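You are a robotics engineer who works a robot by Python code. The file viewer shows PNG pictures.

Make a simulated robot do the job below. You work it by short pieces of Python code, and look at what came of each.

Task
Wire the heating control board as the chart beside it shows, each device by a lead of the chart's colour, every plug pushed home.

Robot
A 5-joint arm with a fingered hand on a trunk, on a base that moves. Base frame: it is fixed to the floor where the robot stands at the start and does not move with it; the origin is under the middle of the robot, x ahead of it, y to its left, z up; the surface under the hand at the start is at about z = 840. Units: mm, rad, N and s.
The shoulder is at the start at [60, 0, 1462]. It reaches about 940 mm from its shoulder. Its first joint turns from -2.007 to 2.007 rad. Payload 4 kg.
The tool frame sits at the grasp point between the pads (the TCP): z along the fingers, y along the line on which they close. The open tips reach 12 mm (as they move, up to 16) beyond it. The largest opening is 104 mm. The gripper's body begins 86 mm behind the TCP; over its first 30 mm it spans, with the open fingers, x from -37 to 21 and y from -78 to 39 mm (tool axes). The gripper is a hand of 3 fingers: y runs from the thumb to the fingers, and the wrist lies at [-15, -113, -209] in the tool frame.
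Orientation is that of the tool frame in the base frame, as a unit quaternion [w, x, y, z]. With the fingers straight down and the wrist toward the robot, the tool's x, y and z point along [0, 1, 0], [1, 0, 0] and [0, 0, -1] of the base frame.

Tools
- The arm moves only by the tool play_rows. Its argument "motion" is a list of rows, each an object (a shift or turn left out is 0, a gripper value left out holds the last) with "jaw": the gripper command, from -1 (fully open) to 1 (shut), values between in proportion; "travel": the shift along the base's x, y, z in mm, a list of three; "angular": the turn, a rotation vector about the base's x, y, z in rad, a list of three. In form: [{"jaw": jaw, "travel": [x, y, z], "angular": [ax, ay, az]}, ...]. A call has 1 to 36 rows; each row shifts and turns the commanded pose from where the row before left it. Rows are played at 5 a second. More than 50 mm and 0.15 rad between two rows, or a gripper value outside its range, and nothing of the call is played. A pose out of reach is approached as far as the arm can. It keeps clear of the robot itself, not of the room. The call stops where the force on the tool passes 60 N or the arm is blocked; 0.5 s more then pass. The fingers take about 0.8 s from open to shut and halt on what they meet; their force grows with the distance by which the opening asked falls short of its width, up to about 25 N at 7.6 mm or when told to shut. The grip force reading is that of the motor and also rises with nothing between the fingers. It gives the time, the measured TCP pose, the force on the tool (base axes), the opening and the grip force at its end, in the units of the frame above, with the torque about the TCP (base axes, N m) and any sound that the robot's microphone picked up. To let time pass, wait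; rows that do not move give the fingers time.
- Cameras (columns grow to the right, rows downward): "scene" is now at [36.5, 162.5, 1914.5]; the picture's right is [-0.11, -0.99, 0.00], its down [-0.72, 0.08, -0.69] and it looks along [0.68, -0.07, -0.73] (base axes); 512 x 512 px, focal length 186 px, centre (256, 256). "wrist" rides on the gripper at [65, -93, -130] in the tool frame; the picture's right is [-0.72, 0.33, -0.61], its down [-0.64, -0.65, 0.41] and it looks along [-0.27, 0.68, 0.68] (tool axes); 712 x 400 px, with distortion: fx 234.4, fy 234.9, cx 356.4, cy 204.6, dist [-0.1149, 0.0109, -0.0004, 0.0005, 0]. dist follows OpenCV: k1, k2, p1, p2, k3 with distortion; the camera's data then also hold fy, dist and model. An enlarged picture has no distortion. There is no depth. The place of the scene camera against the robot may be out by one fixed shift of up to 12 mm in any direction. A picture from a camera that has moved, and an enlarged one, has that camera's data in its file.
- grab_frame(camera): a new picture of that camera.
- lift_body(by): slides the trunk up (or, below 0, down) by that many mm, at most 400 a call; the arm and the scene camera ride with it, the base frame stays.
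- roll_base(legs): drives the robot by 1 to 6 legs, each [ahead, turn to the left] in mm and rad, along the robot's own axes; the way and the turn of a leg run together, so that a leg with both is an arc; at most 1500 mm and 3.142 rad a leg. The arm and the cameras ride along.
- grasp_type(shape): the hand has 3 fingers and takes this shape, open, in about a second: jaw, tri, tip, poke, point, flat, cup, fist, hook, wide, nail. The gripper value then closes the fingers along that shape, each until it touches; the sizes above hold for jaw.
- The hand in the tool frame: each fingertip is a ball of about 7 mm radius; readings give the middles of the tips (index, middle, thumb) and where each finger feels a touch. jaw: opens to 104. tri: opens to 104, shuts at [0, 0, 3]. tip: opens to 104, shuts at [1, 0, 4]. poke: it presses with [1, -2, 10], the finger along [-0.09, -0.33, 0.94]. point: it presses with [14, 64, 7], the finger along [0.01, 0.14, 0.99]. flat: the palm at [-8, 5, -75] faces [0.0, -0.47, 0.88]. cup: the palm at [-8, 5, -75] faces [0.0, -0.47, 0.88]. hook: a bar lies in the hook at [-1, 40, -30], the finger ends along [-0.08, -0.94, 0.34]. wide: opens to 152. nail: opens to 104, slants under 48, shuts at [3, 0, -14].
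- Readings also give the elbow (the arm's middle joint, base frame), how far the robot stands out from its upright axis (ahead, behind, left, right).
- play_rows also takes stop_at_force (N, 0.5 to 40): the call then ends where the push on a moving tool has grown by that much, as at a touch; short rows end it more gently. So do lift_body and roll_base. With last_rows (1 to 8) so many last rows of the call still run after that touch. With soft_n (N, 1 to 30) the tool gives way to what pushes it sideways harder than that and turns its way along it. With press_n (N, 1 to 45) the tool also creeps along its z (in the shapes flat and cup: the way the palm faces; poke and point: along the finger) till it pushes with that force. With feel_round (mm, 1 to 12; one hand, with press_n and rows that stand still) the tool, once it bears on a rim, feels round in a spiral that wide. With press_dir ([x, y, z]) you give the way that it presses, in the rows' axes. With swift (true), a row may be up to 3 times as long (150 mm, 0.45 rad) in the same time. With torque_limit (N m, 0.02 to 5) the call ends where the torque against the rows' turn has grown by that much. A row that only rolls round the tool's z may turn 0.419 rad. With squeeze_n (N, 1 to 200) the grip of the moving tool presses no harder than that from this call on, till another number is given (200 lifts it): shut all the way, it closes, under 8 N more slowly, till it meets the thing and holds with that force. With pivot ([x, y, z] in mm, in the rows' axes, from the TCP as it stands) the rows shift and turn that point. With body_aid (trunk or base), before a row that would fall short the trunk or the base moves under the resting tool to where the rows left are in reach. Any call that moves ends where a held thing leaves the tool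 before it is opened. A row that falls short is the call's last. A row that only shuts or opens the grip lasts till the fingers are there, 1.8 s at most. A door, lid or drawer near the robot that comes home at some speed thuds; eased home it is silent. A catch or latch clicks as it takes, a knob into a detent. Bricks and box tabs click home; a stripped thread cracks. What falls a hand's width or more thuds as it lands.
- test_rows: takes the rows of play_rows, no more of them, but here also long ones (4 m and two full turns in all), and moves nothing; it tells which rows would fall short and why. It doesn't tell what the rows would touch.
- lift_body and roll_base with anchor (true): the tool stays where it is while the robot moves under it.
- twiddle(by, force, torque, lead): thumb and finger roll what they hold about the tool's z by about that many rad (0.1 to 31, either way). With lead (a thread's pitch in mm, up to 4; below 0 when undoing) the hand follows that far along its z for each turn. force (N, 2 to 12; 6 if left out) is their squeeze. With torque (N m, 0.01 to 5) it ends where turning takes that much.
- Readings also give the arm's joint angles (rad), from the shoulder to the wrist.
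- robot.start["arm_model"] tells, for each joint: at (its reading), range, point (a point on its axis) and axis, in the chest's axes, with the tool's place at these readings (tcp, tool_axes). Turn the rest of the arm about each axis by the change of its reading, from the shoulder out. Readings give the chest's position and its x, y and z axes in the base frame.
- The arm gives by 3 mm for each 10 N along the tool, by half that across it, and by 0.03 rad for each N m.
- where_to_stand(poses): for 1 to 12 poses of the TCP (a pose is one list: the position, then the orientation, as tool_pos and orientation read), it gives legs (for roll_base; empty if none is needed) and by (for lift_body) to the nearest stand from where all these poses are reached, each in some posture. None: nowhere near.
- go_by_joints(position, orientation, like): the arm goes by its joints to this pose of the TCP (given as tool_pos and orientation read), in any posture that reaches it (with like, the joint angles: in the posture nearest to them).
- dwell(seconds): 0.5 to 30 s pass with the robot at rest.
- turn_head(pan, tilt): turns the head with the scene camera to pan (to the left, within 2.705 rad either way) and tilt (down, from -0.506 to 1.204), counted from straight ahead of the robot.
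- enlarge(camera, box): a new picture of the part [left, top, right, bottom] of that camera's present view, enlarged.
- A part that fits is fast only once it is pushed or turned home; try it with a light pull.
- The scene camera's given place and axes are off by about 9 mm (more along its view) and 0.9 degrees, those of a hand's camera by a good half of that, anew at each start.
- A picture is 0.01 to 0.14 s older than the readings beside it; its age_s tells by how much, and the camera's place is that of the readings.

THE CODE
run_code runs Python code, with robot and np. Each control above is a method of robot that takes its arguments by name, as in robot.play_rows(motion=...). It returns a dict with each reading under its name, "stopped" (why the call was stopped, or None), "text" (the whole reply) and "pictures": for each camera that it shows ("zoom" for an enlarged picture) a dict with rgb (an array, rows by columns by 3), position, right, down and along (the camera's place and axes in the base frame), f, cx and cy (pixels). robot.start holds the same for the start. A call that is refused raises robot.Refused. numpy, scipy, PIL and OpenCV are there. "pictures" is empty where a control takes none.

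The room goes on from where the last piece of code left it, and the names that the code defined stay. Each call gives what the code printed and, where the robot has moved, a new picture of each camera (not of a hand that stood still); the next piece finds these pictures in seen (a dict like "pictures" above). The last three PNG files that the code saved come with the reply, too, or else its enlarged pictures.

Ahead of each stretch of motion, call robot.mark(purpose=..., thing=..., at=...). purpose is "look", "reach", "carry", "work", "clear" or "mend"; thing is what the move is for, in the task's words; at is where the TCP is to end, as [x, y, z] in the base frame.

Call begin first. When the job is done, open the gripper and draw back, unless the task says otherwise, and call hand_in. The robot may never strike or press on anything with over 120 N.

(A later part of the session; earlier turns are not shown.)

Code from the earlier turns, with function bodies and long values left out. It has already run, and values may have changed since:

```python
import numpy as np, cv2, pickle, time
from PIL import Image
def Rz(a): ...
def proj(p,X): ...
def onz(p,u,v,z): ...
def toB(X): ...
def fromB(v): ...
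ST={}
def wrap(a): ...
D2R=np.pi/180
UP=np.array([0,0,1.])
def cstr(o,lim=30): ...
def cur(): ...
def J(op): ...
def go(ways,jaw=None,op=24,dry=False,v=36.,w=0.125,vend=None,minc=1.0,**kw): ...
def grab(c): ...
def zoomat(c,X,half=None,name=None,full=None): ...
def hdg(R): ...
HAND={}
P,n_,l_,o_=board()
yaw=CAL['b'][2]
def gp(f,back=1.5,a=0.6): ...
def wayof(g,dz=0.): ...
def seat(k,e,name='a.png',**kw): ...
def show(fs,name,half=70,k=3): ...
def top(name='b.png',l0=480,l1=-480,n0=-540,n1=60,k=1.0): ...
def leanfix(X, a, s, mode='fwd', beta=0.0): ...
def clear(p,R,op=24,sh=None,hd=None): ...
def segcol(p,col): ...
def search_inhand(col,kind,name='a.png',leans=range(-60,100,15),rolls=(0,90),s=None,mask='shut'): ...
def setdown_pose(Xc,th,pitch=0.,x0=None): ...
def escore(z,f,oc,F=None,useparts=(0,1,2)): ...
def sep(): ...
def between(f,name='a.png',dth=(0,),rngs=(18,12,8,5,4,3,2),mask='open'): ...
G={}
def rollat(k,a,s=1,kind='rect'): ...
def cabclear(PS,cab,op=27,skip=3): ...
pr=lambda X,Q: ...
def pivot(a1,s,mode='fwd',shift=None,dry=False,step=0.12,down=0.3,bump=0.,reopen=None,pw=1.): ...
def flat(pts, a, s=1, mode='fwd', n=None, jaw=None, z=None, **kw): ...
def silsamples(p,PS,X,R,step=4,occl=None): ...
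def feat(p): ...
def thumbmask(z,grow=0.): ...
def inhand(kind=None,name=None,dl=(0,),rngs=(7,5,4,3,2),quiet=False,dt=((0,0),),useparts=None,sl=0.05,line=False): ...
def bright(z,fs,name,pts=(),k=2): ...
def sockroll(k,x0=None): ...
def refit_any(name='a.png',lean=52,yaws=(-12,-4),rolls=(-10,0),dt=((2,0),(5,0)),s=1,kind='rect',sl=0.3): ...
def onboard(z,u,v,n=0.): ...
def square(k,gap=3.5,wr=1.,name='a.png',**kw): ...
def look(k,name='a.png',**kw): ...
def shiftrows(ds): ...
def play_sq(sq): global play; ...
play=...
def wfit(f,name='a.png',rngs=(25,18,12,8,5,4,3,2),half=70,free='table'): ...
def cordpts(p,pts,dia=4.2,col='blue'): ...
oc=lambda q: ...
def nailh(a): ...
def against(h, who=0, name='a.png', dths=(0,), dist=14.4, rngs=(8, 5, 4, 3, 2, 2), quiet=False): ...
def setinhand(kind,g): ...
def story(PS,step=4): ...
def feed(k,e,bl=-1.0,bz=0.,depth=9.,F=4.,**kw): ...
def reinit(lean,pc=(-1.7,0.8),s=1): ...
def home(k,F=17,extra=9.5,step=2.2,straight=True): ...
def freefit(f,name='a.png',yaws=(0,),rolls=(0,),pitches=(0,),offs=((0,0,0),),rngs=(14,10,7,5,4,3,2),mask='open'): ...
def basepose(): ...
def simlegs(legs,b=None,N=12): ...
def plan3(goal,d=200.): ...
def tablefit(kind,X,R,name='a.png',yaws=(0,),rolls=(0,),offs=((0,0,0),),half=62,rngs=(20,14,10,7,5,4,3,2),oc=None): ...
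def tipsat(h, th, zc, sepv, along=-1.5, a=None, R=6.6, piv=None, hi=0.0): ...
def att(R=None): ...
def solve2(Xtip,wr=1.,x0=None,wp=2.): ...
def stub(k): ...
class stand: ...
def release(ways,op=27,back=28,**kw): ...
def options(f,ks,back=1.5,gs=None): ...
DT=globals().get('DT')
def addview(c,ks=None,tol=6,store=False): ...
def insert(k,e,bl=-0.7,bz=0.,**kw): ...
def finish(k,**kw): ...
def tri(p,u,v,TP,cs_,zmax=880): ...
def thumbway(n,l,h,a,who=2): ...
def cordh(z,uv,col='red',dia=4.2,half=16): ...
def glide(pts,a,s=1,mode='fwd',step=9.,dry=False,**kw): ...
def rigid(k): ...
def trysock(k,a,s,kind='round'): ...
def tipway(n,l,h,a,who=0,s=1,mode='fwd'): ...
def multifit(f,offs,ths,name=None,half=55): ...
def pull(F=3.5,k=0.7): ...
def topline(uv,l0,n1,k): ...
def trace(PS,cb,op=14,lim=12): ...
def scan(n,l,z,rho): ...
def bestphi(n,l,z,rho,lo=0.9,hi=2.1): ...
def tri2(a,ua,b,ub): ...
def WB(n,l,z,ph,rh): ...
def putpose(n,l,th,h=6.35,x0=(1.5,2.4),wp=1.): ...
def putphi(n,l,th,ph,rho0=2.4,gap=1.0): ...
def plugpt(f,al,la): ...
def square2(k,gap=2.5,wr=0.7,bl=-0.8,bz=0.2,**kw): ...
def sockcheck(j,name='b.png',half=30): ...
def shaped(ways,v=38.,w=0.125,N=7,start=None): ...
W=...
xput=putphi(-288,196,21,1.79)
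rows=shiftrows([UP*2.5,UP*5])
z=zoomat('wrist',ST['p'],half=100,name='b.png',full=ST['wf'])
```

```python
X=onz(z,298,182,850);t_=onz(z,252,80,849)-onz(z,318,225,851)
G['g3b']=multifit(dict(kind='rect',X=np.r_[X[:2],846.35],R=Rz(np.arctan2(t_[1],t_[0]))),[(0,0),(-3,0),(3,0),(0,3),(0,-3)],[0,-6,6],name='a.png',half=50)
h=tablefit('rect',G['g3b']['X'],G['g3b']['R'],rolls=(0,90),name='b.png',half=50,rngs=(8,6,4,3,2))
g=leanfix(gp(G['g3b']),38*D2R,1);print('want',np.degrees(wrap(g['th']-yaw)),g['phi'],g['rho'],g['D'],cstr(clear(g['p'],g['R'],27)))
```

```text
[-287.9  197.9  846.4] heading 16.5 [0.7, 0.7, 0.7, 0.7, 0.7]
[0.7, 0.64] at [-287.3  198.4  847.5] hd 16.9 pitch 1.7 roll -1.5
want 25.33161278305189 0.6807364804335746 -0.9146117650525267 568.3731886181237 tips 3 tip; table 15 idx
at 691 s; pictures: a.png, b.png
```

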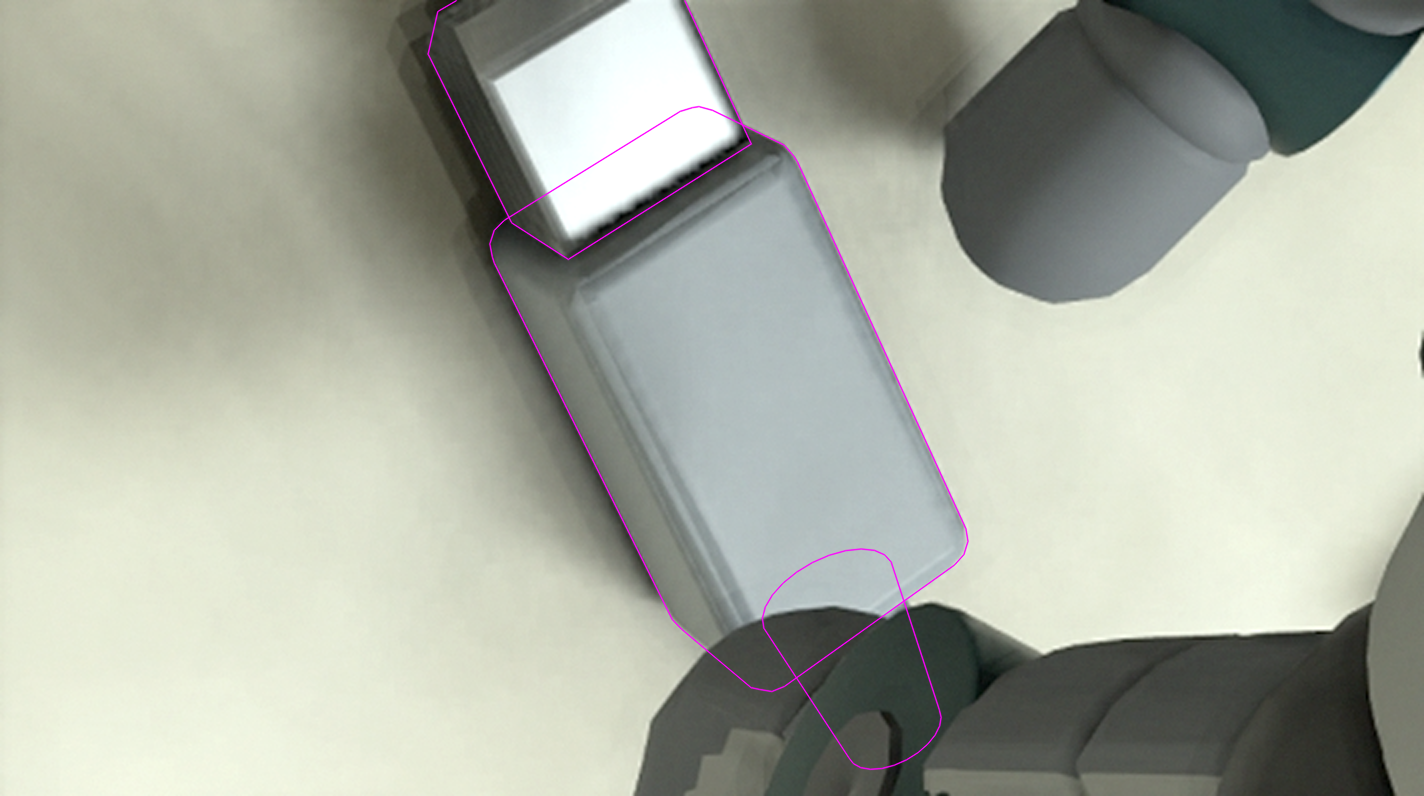

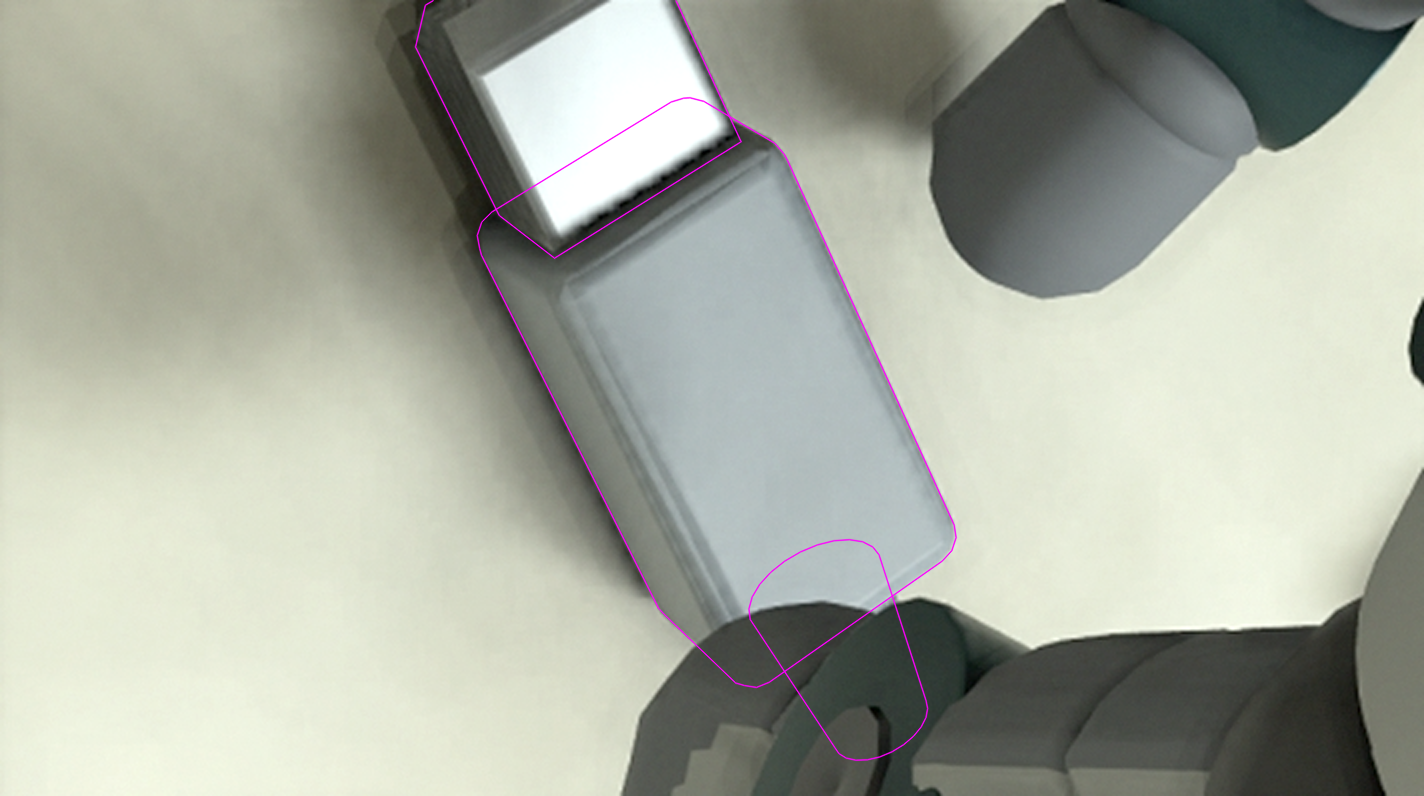

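```python
trysock(12,38,1,'rect');trysock(4,46,1,'rect');trysock(3,38,1,'rect');trysock(14,48,1,'rect')
def nudge(f,lean,dth,via=(),op=27,k_=0.75,name='a.png',thing='grey plug'):
    who=2 if dth>0 else 0;s=-1 if dth>0 else 1;d=abs(dth)/k_
    w1=tipway(*plugpt(f,18,s*17.5),26,lean,who=who);w2=tipway(*plugpt(f,18,s*17),11.7,lean,who=who)
    w3=tipway(*plugpt(f,18-0.12*d,s*(13.5-d)),11.3,lean,who=who)
    robot.mark(purpose='reach',thing=thing+': turn its nose toward the pinch',at=[float(x) for x in w3[:3]])
    go(list(via)+[w1,w2],op=op,v=16,vend=5)
    go([w3],op=op,v=7,vend=3)
    ST['wf']=grab('wrist');side=np.cross(UP,f['R'][:,0])
    f1=dict(kind=f['kind'],X=f['X']-side*s*d*0.72-f['R'][:,0]*0.1*d,R=Rz(dth*D2R)@f['R'])
    h=multifit(f1,[(0,0),(0,3),(0,-3),(3,0),(-3,0)],[0,5,-5],name=name,half=60)
    print('want',np.degrees(wrap(leanfix(gp(h),lean*D2R,1)['th']-yaw)));h['s']=s;return h
def topinch(f,lean,op=27,back=1.5,thing='grey plug'):
    g=leanfix(gp(f,back),lean*D2R,1);side=np.cross(UP,f['R'][:,0])
    robot.mark(purpose='reach',thing=thing,at=[float(x) for x in g['p']])
    go([cur()+np.r_[side*5*f['s']-f['R'][:,0]*3+UP*0.7,0,0],wayof(g,2.0)],op=op,v=9,vend=3)
    ST['wf']=grab('wrist');return between(f,dth=(0,3*f['s']))
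def pinchit(lean,kind='rect',s=1):
    r=play([{'travel':[0,0,-1.5]}]*6,stop_at_force=2.0)
    r=play([{'jaw':1.0},{},{}],squeeze_n=200);print(r['fingertips'])
    HAND['kind']=kind;reinit(lean,(-1.,1.2),s);ST['wf']=grab('wrist');inhand(dt=DT,dl=(-6,0,6));bright(HAND['z'],[HAND['f']],'a.png')
f=G['g3b']
W=[WB(-287,192,900,1.62,1.9),WB(-288,192,930,1.15,0.7),WB(-285,196,905,0.76,-0.6),wayof(g,26)+np.r_[f['R'][:,0]*10,0,0]]
robot.mark(purpose='reach',thing='left plug of the third grey lead',at=[float(x) for x in g['p']])
go(W,op=27,jaw=J(27),w=0.14)
ST['wf']=grab('wrist')
f=G['g3b']=multifit(f,[(0,0),(3,0),(-3,0)],[0,5,-5],name='a.png',half=60)
```

```text
IN B L 38 [ 0.67 -0.9 ] roll 1 wc 12 tip rigid {'IN C': (15, 'thb'), 'IN A': (16, 'idx')} soft {}
LOUNGE THERMOSTAT L 46 [ 0.57 -1.03] roll 1 dev 12 tip rigid {} soft {}
KITCHEN THERMOSTAT L 38 [ 0.66 -0.9 ] roll 1 dev 12 tip rigid {} soft {}
IN D L 48 [ 0.55 -1.06] roll 1 wc 12 tip rigid {'IN C': (14, 'idx'), 'OUT A': (14, 'thb')} soft {}
rows 27 | tips 14 tip@1; table 24 idx@1; joint 26 [-1.25  1.59  0.76  0.96  2.1 ]@1
t 696.4 stop: None B [-281.9  201.   878.9] F [0.2, 0.5, -0.5] w 27.4 gf 0.0 []
   miss [ 0.1  1.7 -0.2] [ 5. -3.  2.]
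[-286.8  201.7  846.4] heading 16.0 [0.61, 0.61, 0.61, 0.61, 0.61]
at 696 s; pictures: scene, wrist, a.png
```

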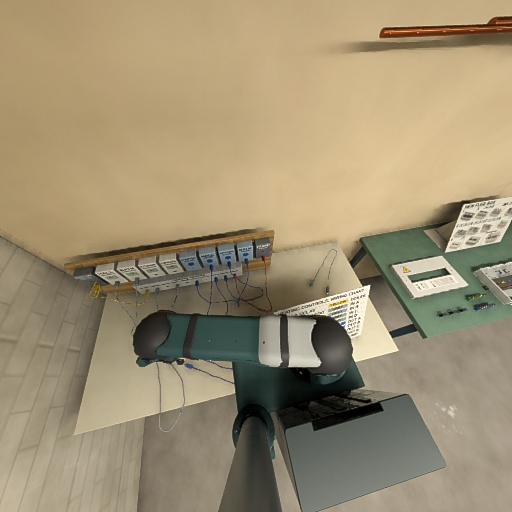

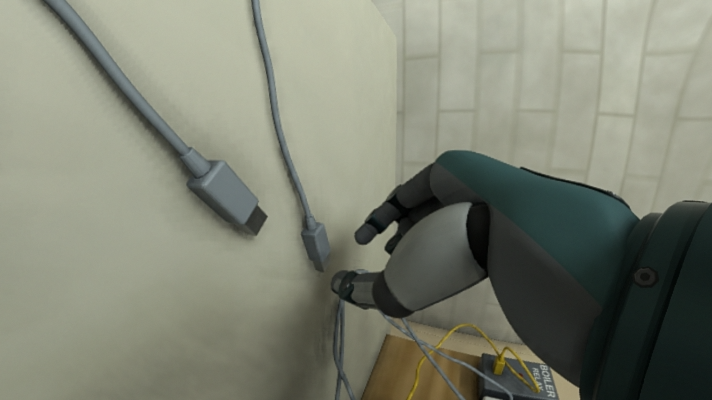

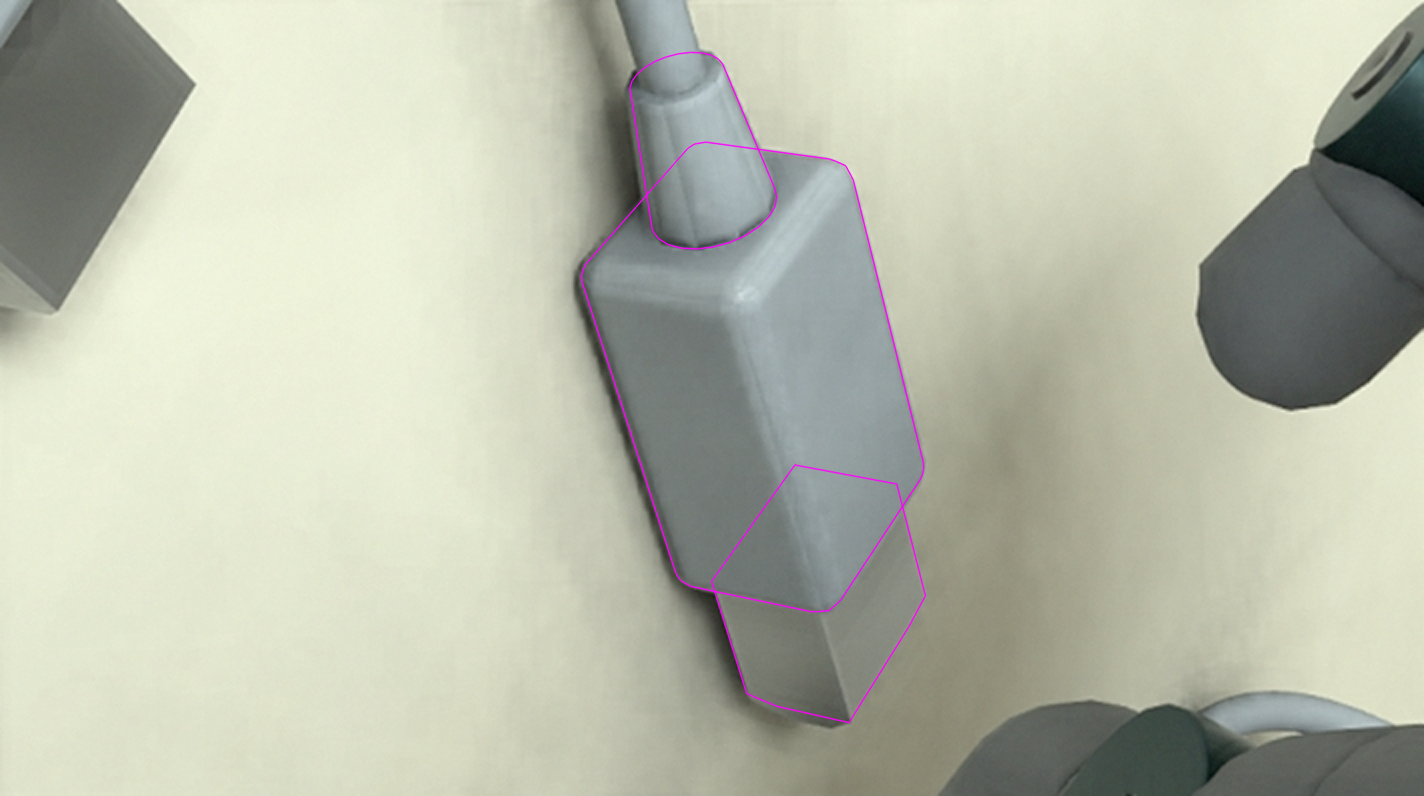

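```python
f=G['g3b']=nudge(f,38,10,name='b.png',thing='left plug of the third grey lead')
if abs(np.degrees(wrap(hdg(f['R'])-leanfix(gp(f),38*D2R,1)['th'])))<6 and f['sc']>0.4: h=topinch(f,38,thing='left plug of the third grey lead')
```

```text
rows 4 | tips 3 tip@4; table 16 idx@4
t 697.5 stop: None B [-273.8  206.2  854.2] F [-0.3, -0.7, -0.5] w 27.4 gf 0.0 []
   miss [ 1.6 -1.   0.2] [-4.  7. -8.]
rows 5 | tips 3 tip@5; table 15 idx@5
t 698.8 stop: None B [-281.8  223.3  854. ] F [0.0, 0.6, 0.7] w 27.4 gf 0.1 []
   miss [-0.7  0.   0.5] [-2.  2.  1.]
[-293.3  211.8  846.4] heading 24.0 [0.6, 0.6, 0.6, 0.6, 0.6]
want 26.104081993861517
rows 5 | tips 4 tip@1; table 16 idx@1
t 700.4 stop: None B [-297.4  210.3  854.6] F [0.3, 0.5, -0.6] w 27.4 gf 0.2 []
   miss [-0.6 -0.2 -0.7] [-4.  1.  0.]
between: t [2.1 0.8 9.3] along 1.6 yaw -2.0 heading 24.1 scores [0.54, 0.54]
at 700 s; pictures: scene, wrist, b.png, a.png
```

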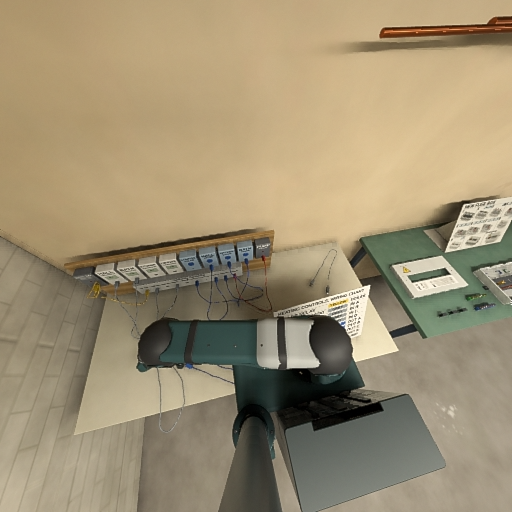

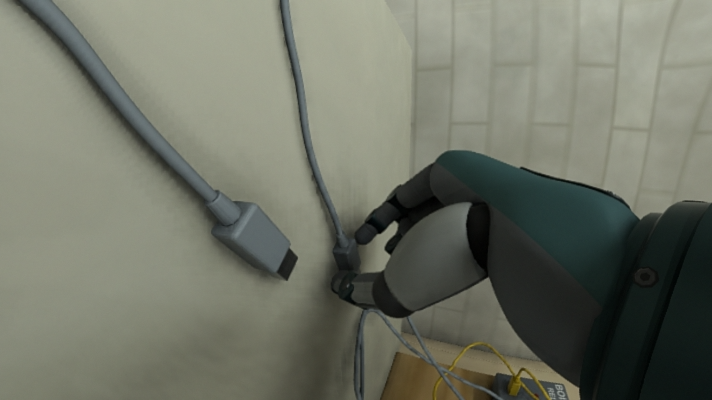

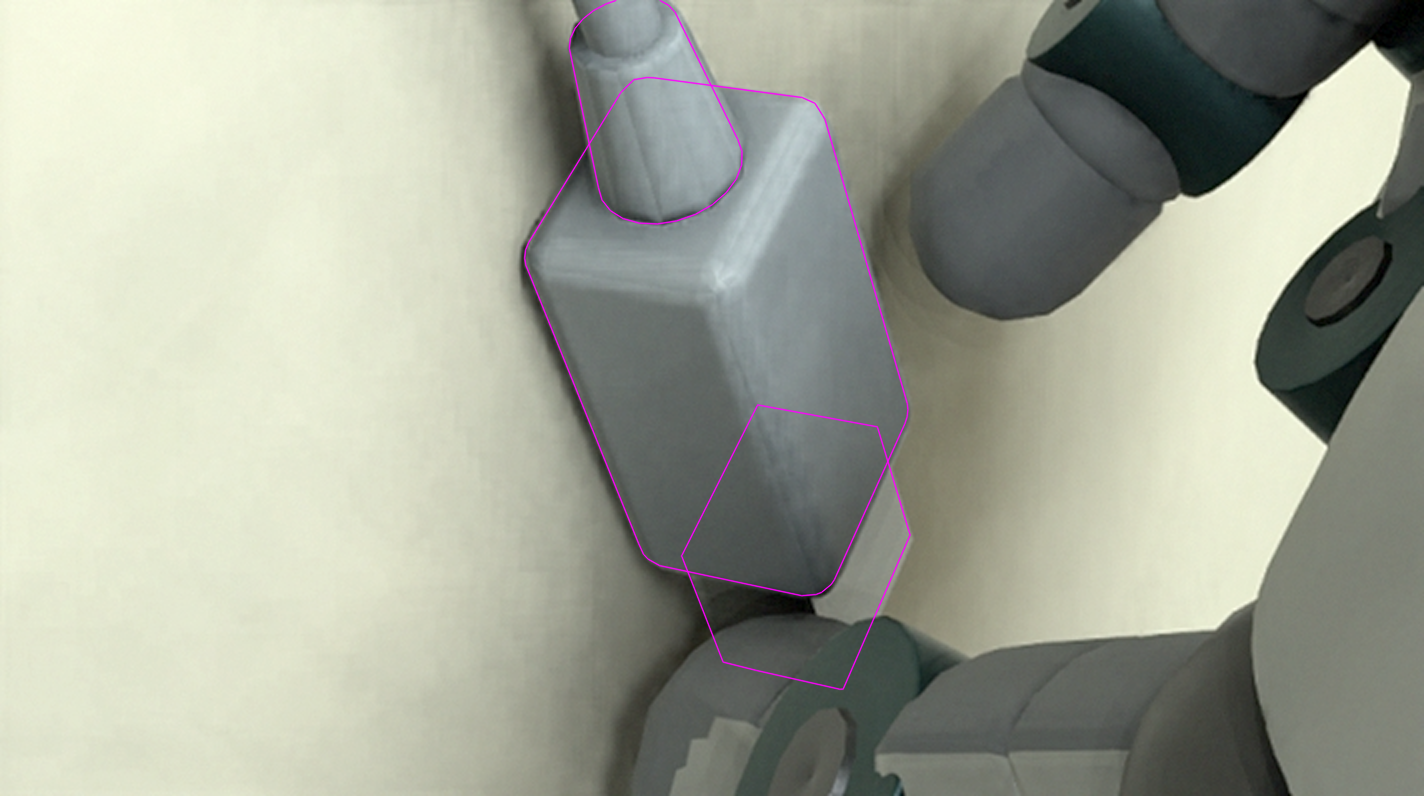

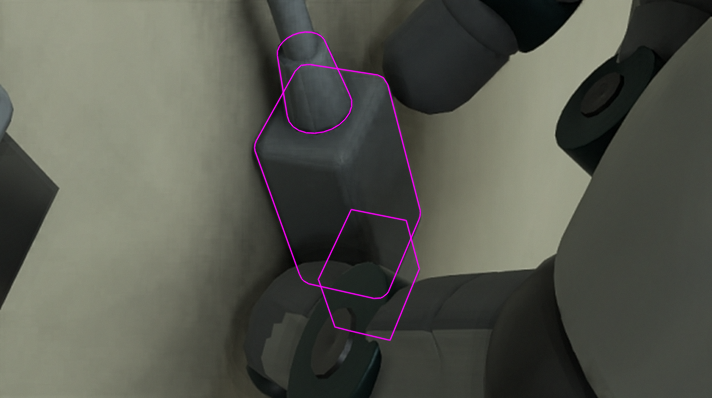

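```python
pinchit(38)
k=12
x,R=solve2(P[k]-n_*7,x0=np.r_[P[k]-n_*30,0.67,-0.9]);print(np.round(toB(x[:3]),1),x[3:],att(R))
```

```text
t 701.8 stop: stopped in row 4: the force on the tool changed by as much as was asked; the commanded pose now lies on the row's line, as far along as the tool got B [-297.   209.9  851.8] F [0.1, 0.3, 0.8] w 27.5 gf 0.1 ['touch: [-, -, [2.4, -24.7, 12.1]]']
t 702.9 stop: None B [-297.3  210.   851.9] F [0.6, 0.0, 1.1] w 11.3 gf 15.6 ['mean force: [-0.34, 0.06, 1.04]', 'touch: [[0.9, 8.2, 4.6], -, [-0.1, -6.7, 2.8]]']
[[1.1, 12.1, 3.7], [-8.6, -3.3, -48.1], [0.7, -12.7, 3.0]]
inhand t [ 2.  -0.   4.2] pinch at [0.3 1.4] lean 39.5 yaw -1.0 roll -2.2 off line -0.7 -4.1 sep 24.8 scores [0.63, 0.57, 0.27, 0.7, 0.34, 0.7, 0.51, 0.69, 0.63, 0.41, 0.63, 0.42, 0.68, 0.25, 0.7]
[-34.6 123.9 920.8] [ 0.68 -0.95] [ 1.9 -0.3  1. ]
at 703 s; pictures: scene, wrist, a.png
```

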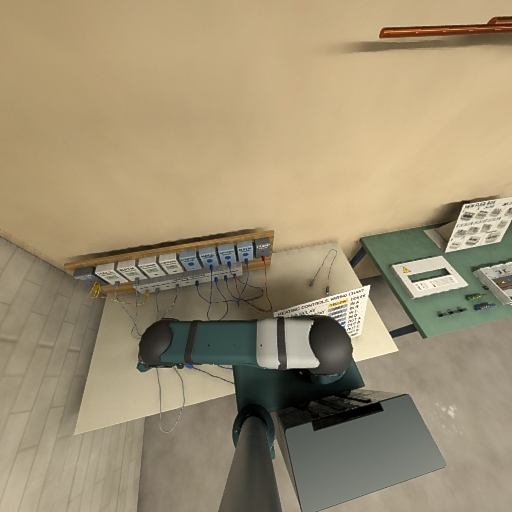

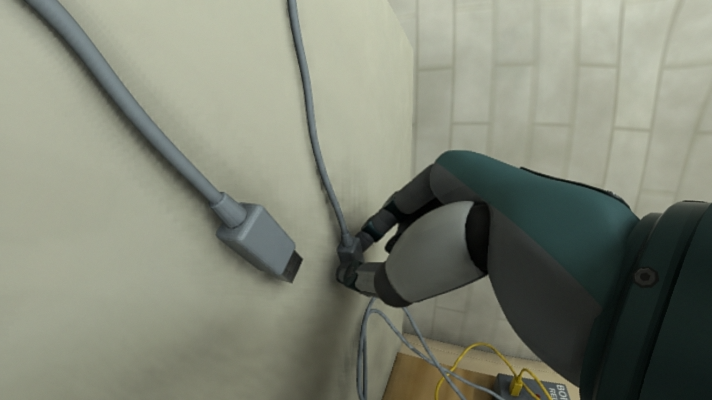

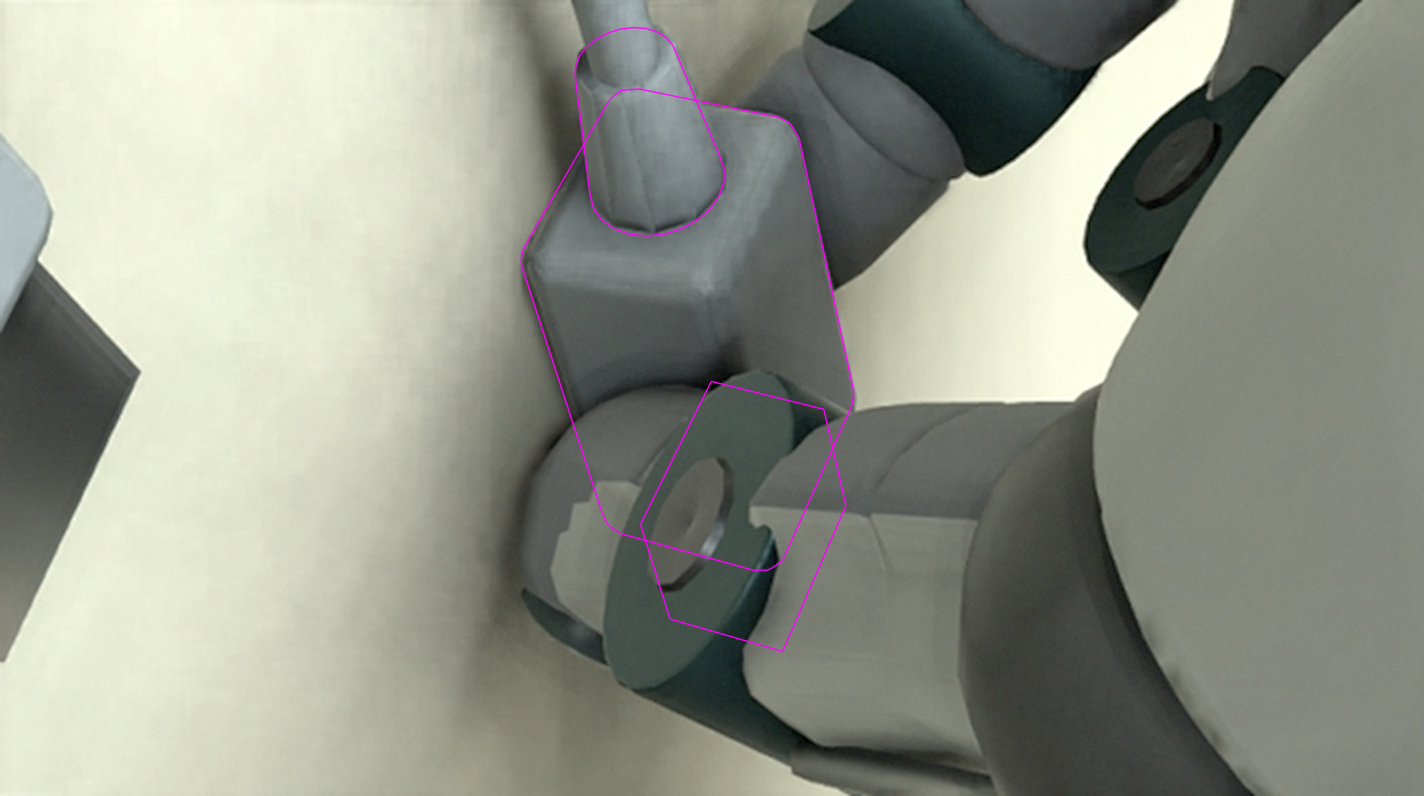

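```python
xm=x.copy();xm[:3]+=-n_*32+UP*4
W=[cur()+np.r_[UP*30+n_*8,0,0],WB(-195,175,935,x[3],x[4]),WB(-120,135,932,x[3],x[4]),xm,x]
robot.mark(purpose='carry',thing='grey plug to IN B',at=[float(v) for v in x[:3]])
go(W,op=14,v=28,vend=3)
ST['wf']=grab('wrist');e=look(k,dt=DT,dl=(-4,0,4))
```

```text
rows 15 | wc 24 tip@15; tips 13 tip@1; table 26 idx@1
t 707.0 stop: None B [-34.8 125.8 921.3] F [-0.2, 0.7, -0.3] w 12.1 gf 11.0 ['touch: [[0.8, 8.9, 3.8], -, [-0.6, -7.0, 2.6]]']
   miss [0.2 2.1 0.8] [ 1. -1.  2.]
wrist no sockets
inhand t [0.9 0.2 3.4] pinch at [-0.1  0.8] lean 36.8 yaw -3.5 roll 2.5 off line -2.9 -3.0 sep 24.2 scores [0.65, 0.45, 0.59, 0.66, 0.23, 0.66, 0.72, 0.67, 0.75, 0.32, 0.67, 0.73, 0.67, 0.74, 0.65]
tip-socket n,l,z [-5.9   1.    3.46] | yaw,pitch,roll [-0.5  2.4 -3.5]
at 707 s; pictures: scene, wrist, a.png
```

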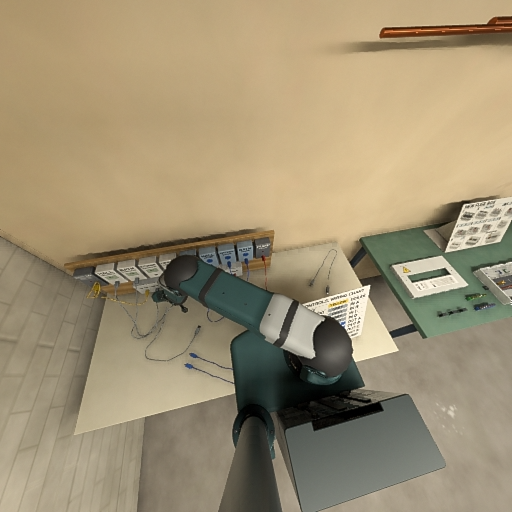

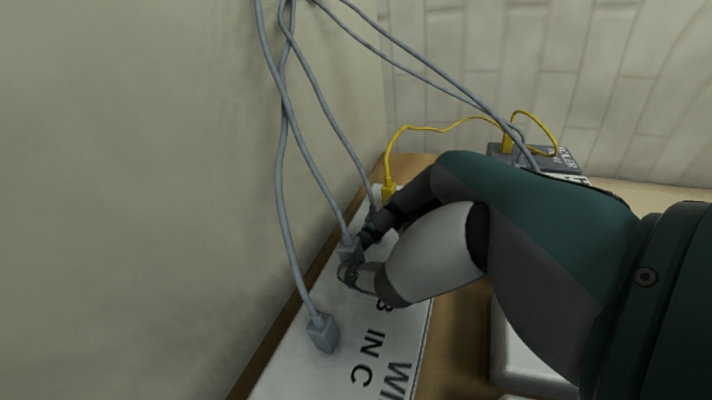

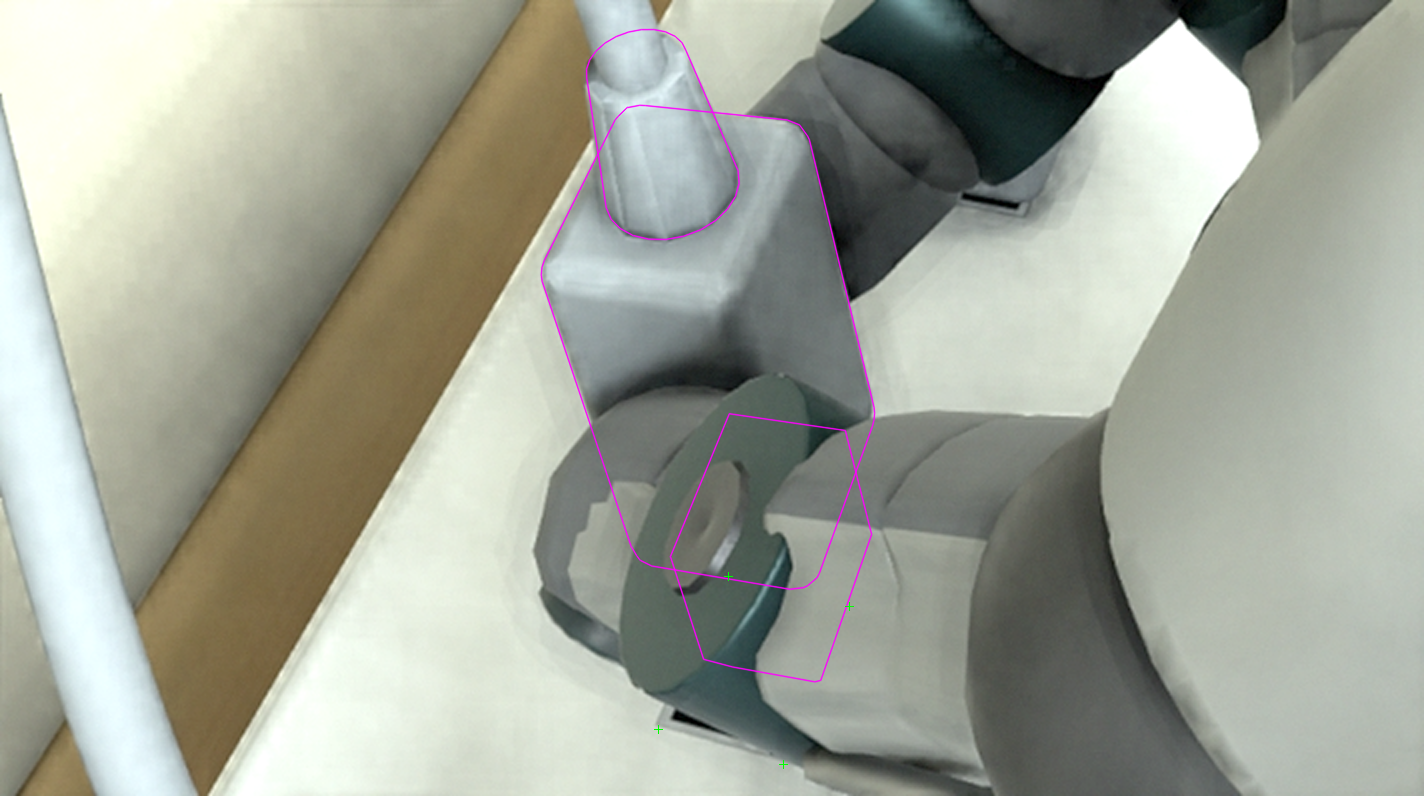

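```python
ims=[]
for j in (11,13,10):
    z=zoomat('wrist',P[j]-n_*8,half=30 if j!=13 else 50,full=ST['wf']);cs=[P[j]+l_*a*6.35+UP*b*4.6 for a in(-1,1) for b in(-1,1)]
    bright(z,[],'c.png',pts=cs);ims.append(cv2.resize(np.array(Image.open('c.png')),(712,400)))
Image.fromarray(np.vstack([np.hstack(ims[:2]),np.hstack([ims[2],ims[2]*0])])).save('c.png')
```

```text
at 707 s; pictures: c.png
```

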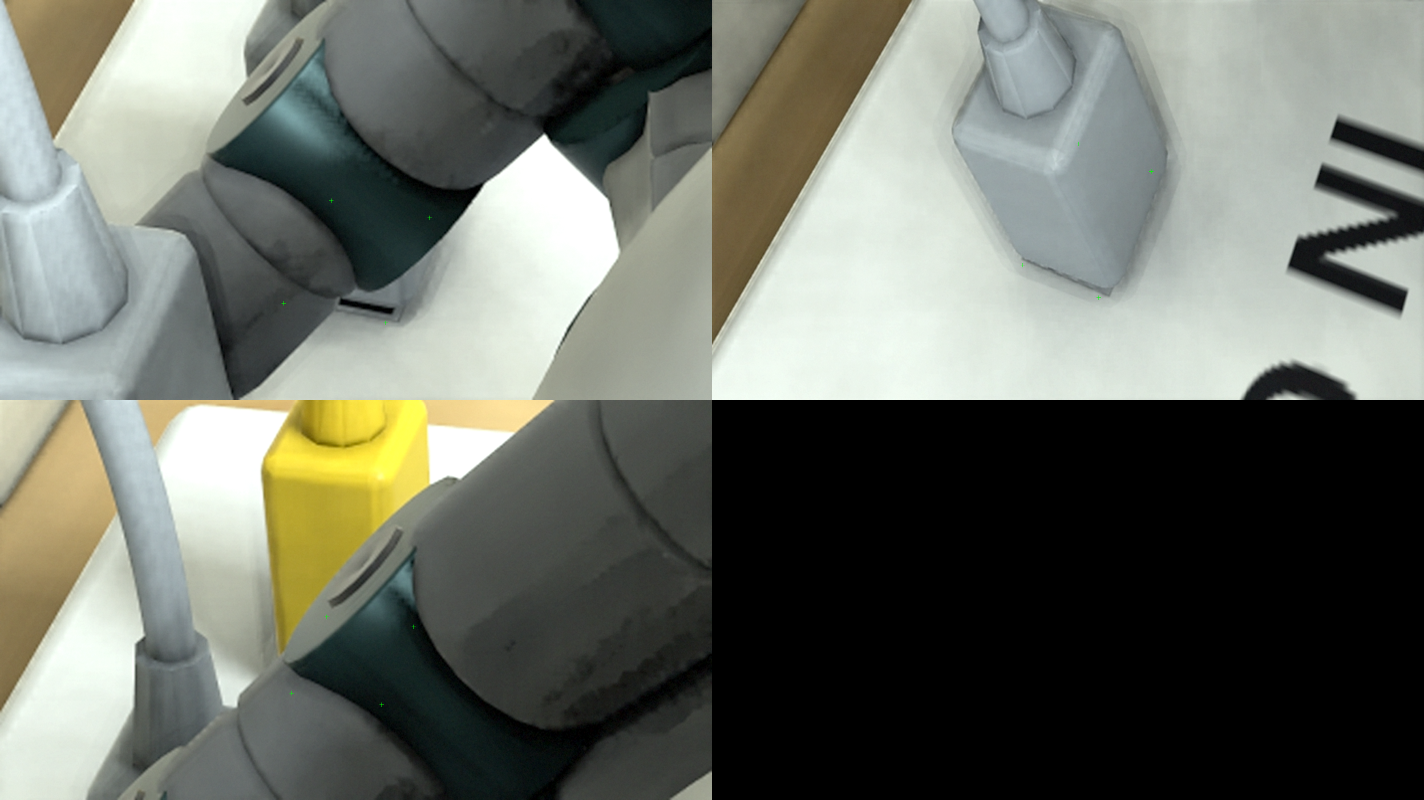

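```python
e=square2(k,2.8,bl=0.0,bz=0.8,dt=DT,dl=(-4,0,4))
```

```text
rows 2 | 
t 707.9 stop: None B [-31.4 125.3 918.8] F [-0.9, -0.3, -0.4] w 12.1 gf 11.3 ['touch: [[0.6, 8.6, 3.6], -, [0.5, -6.3, 3.4]]']
wrist no sockets
inhand t [1.3 0.2 3.7] pinch at [0.1 1.2] lean 35.9 yaw -4.6 roll 1.5 off line -4.2 -4.0 sep 24.2 scores [0.78, 0.75, 0.59, 0.76, 0.78, 0.77, 0.72, 0.79, 0.18, 0.77, 0.77, 0.51, 0.79, 0.19, 0.78]
tip-socket n,l,z [-3.2  -1.04 -0.12] | yaw,pitch,roll [-3.6  1.6 -1.6]
at 708 s; pictures: scene, wrist, a.png
```

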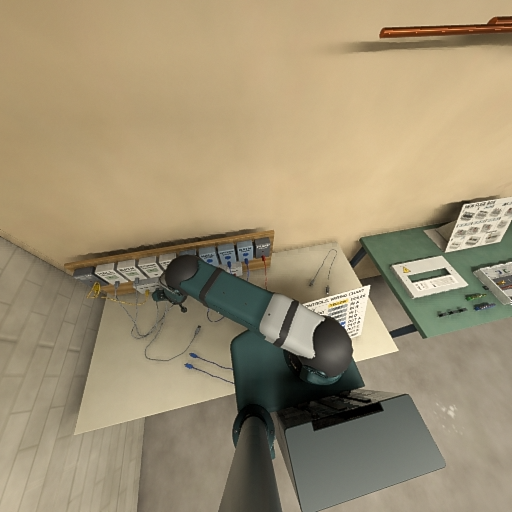

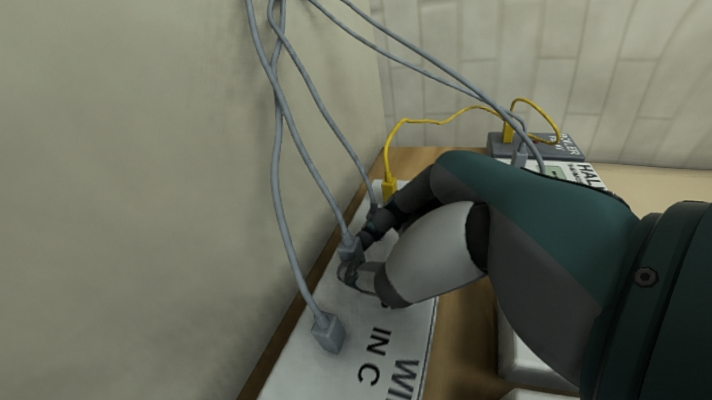

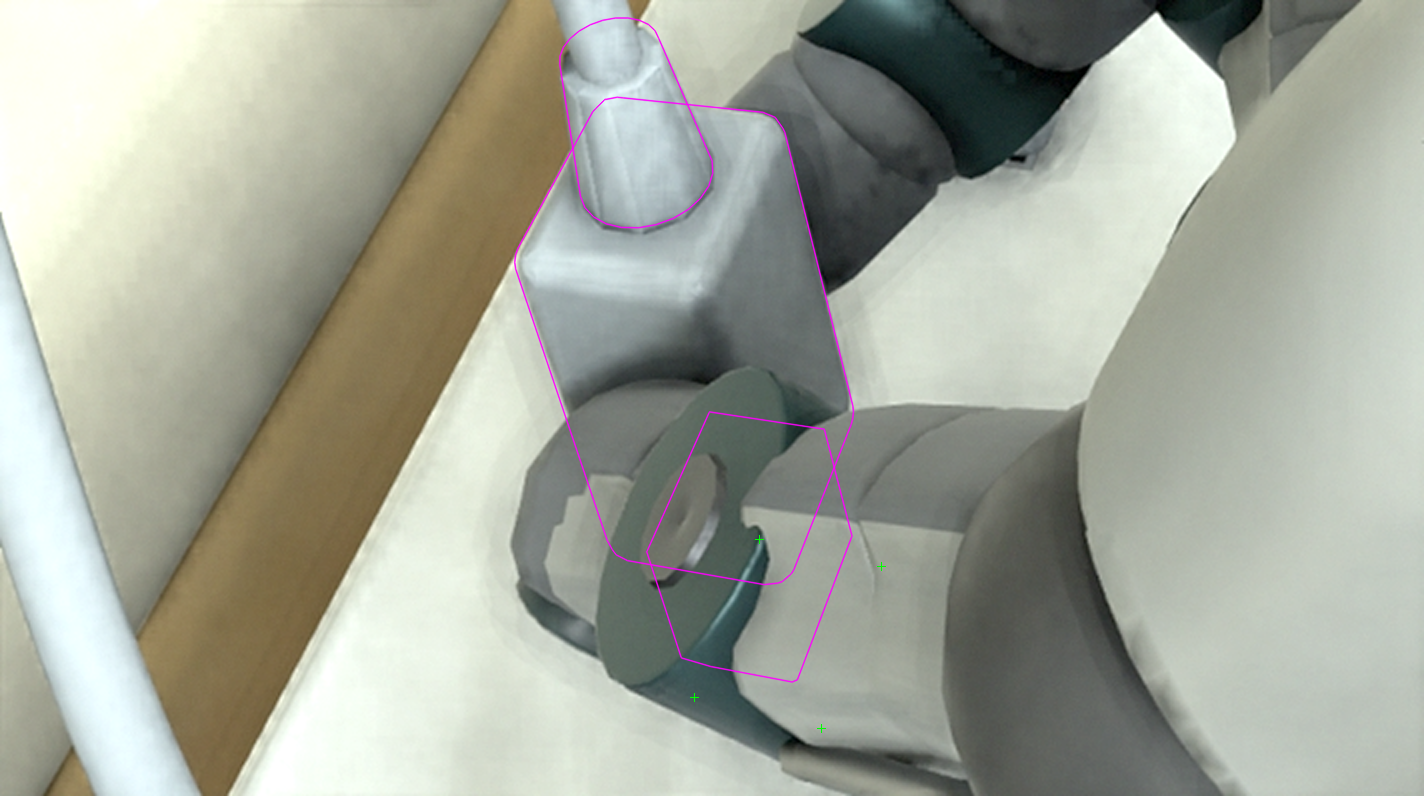

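```python
prev=ims[1]
j=13;z=zoomat('wrist',P[j]-n_*8,half=50,full=ST['wf']);cs=[P[j]+l_*a*6.35+UP*b*4.6 for a in(-1,1) for b in(-1,1)]
bright(z,[],'c.png',pts=cs);now=cv2.resize(np.array(Image.open('c.png')),(712,400))
u=proj(z,np.array(cs));print(np.round(u,1))
A=cv2.resize(prev[230:330,290:440],None,fx=5,fy=5,interpolation=cv2.INTER_CUBIC);x0,y0=int(u[1,0])-96,int(u[1,1])-67
B=cv2.resize(now[y0:y0+100,x0:x0+150],None,fx=5,fy=5,interpolation=cv2.INTER_CUBIC)
Image.fromarray(np.hstack([A,B])).save('c.png')
```

```text
[[316.5 265.8]
 [394.8 296.1]
 [367.7 141.1]
 [442.7 166.7]]
at 708 s; pictures: c.png
```

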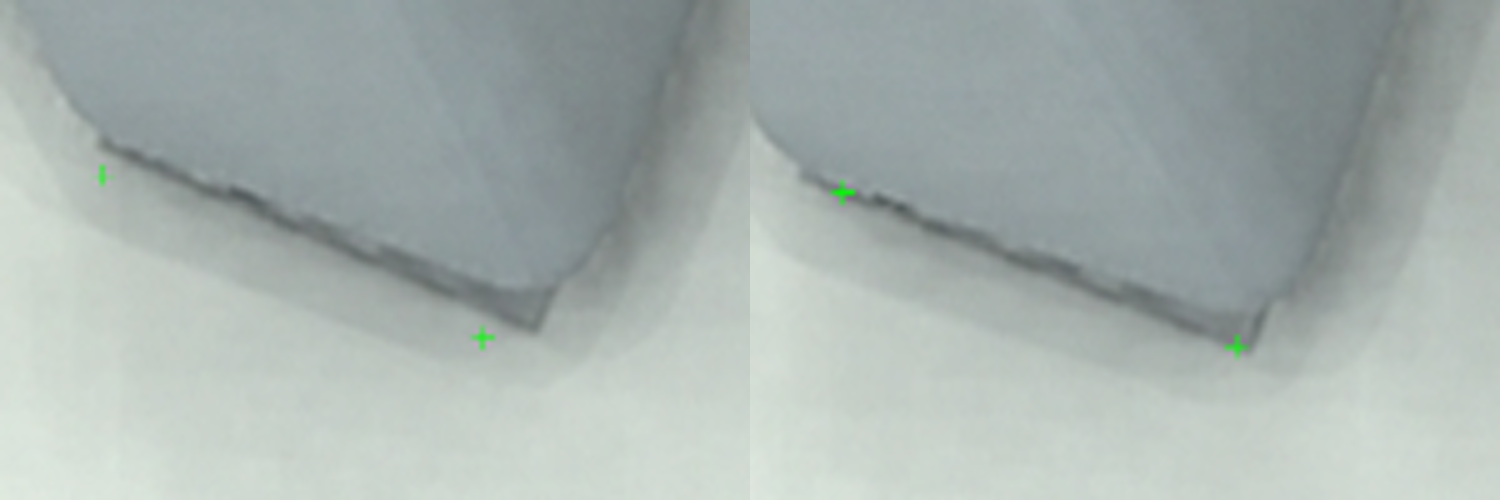

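```python
e=insert(k,e,bl=-0.4,bz=0.0,dt=DT)
```

```text
t 710.3 stop: stopped in row 6: the force on the tool changed by as much as was asked; the commanded pose now lies on the row's line, as far along as the tool got B [-21.1 126.9 921.3] F [-0.3, -0.1, 0.4] w 11.4 gf 21.3 ['touch: [[0.8, 7.3, 3.6], -, [0.7, -7.1, 2.8]]']
wrist no sockets
inhand t [2.1 0.  3.2] pinch at [1.1 1.3] lean 36.6 yaw -6.2 roll 1.9 off line -6.1 -3.2 sep 24.8 scores [0.72, 0.63, 0.72, 0.68, 0.71]
tip-socket n,l,z [ 6.47 -1.78  1.53] | yaw,pitch,roll [-6.   0.8 -2. ]
t 712.0 stop: None B [-12.9 123.7 919.9] F [-10.8, 3.2, -0.1] w 11.2 gf 24.7 ['touch: [[1.7, 8.9, 4.4], -, [1.1, -5.3, 1.9]]', 'heard: snap']
wrist no sockets
inhand t [3.1 1.  3.2] pinch at [1.2 0.8] lean 35.2 yaw -2.5 roll 2.4 off line -0.8 -3.9 sep 22.4 scores [0.64, 0.36, 0.64, 0.16, 0.64]
tip-socket n,l,z [13.61 -2.02  0.99] | yaw,pitch,roll [-3.   2.1 -2.6]
t 713.0 stop: None B [-14.6 123.7 920.5] F [5.8, 1.5, 0.0] w 10.6 gf 25.4 ['mean force: [3.67, 2.93, -0.91]', 'touch: [[1.0, 8.3, 3.8], -, [-0.1, -6.2, 1.9]]']
wrist no sockets
inhand t [1.1 0.9 4.1] pinch at [-0.4  1.3] lean 35.5 yaw -0.9 roll 3.2 off line 0.8 -2.2 sep 23.7 scores [0.64, 0.64, 0.27, 0.64, 0.16]
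tip-socket n,l,z [14.36 -1.16  1.12] | yaw,pitch,roll [-1.4  1.8 -3. ]
SNAPPED
at 713 s; pictures: scene, wrist, a.png
```

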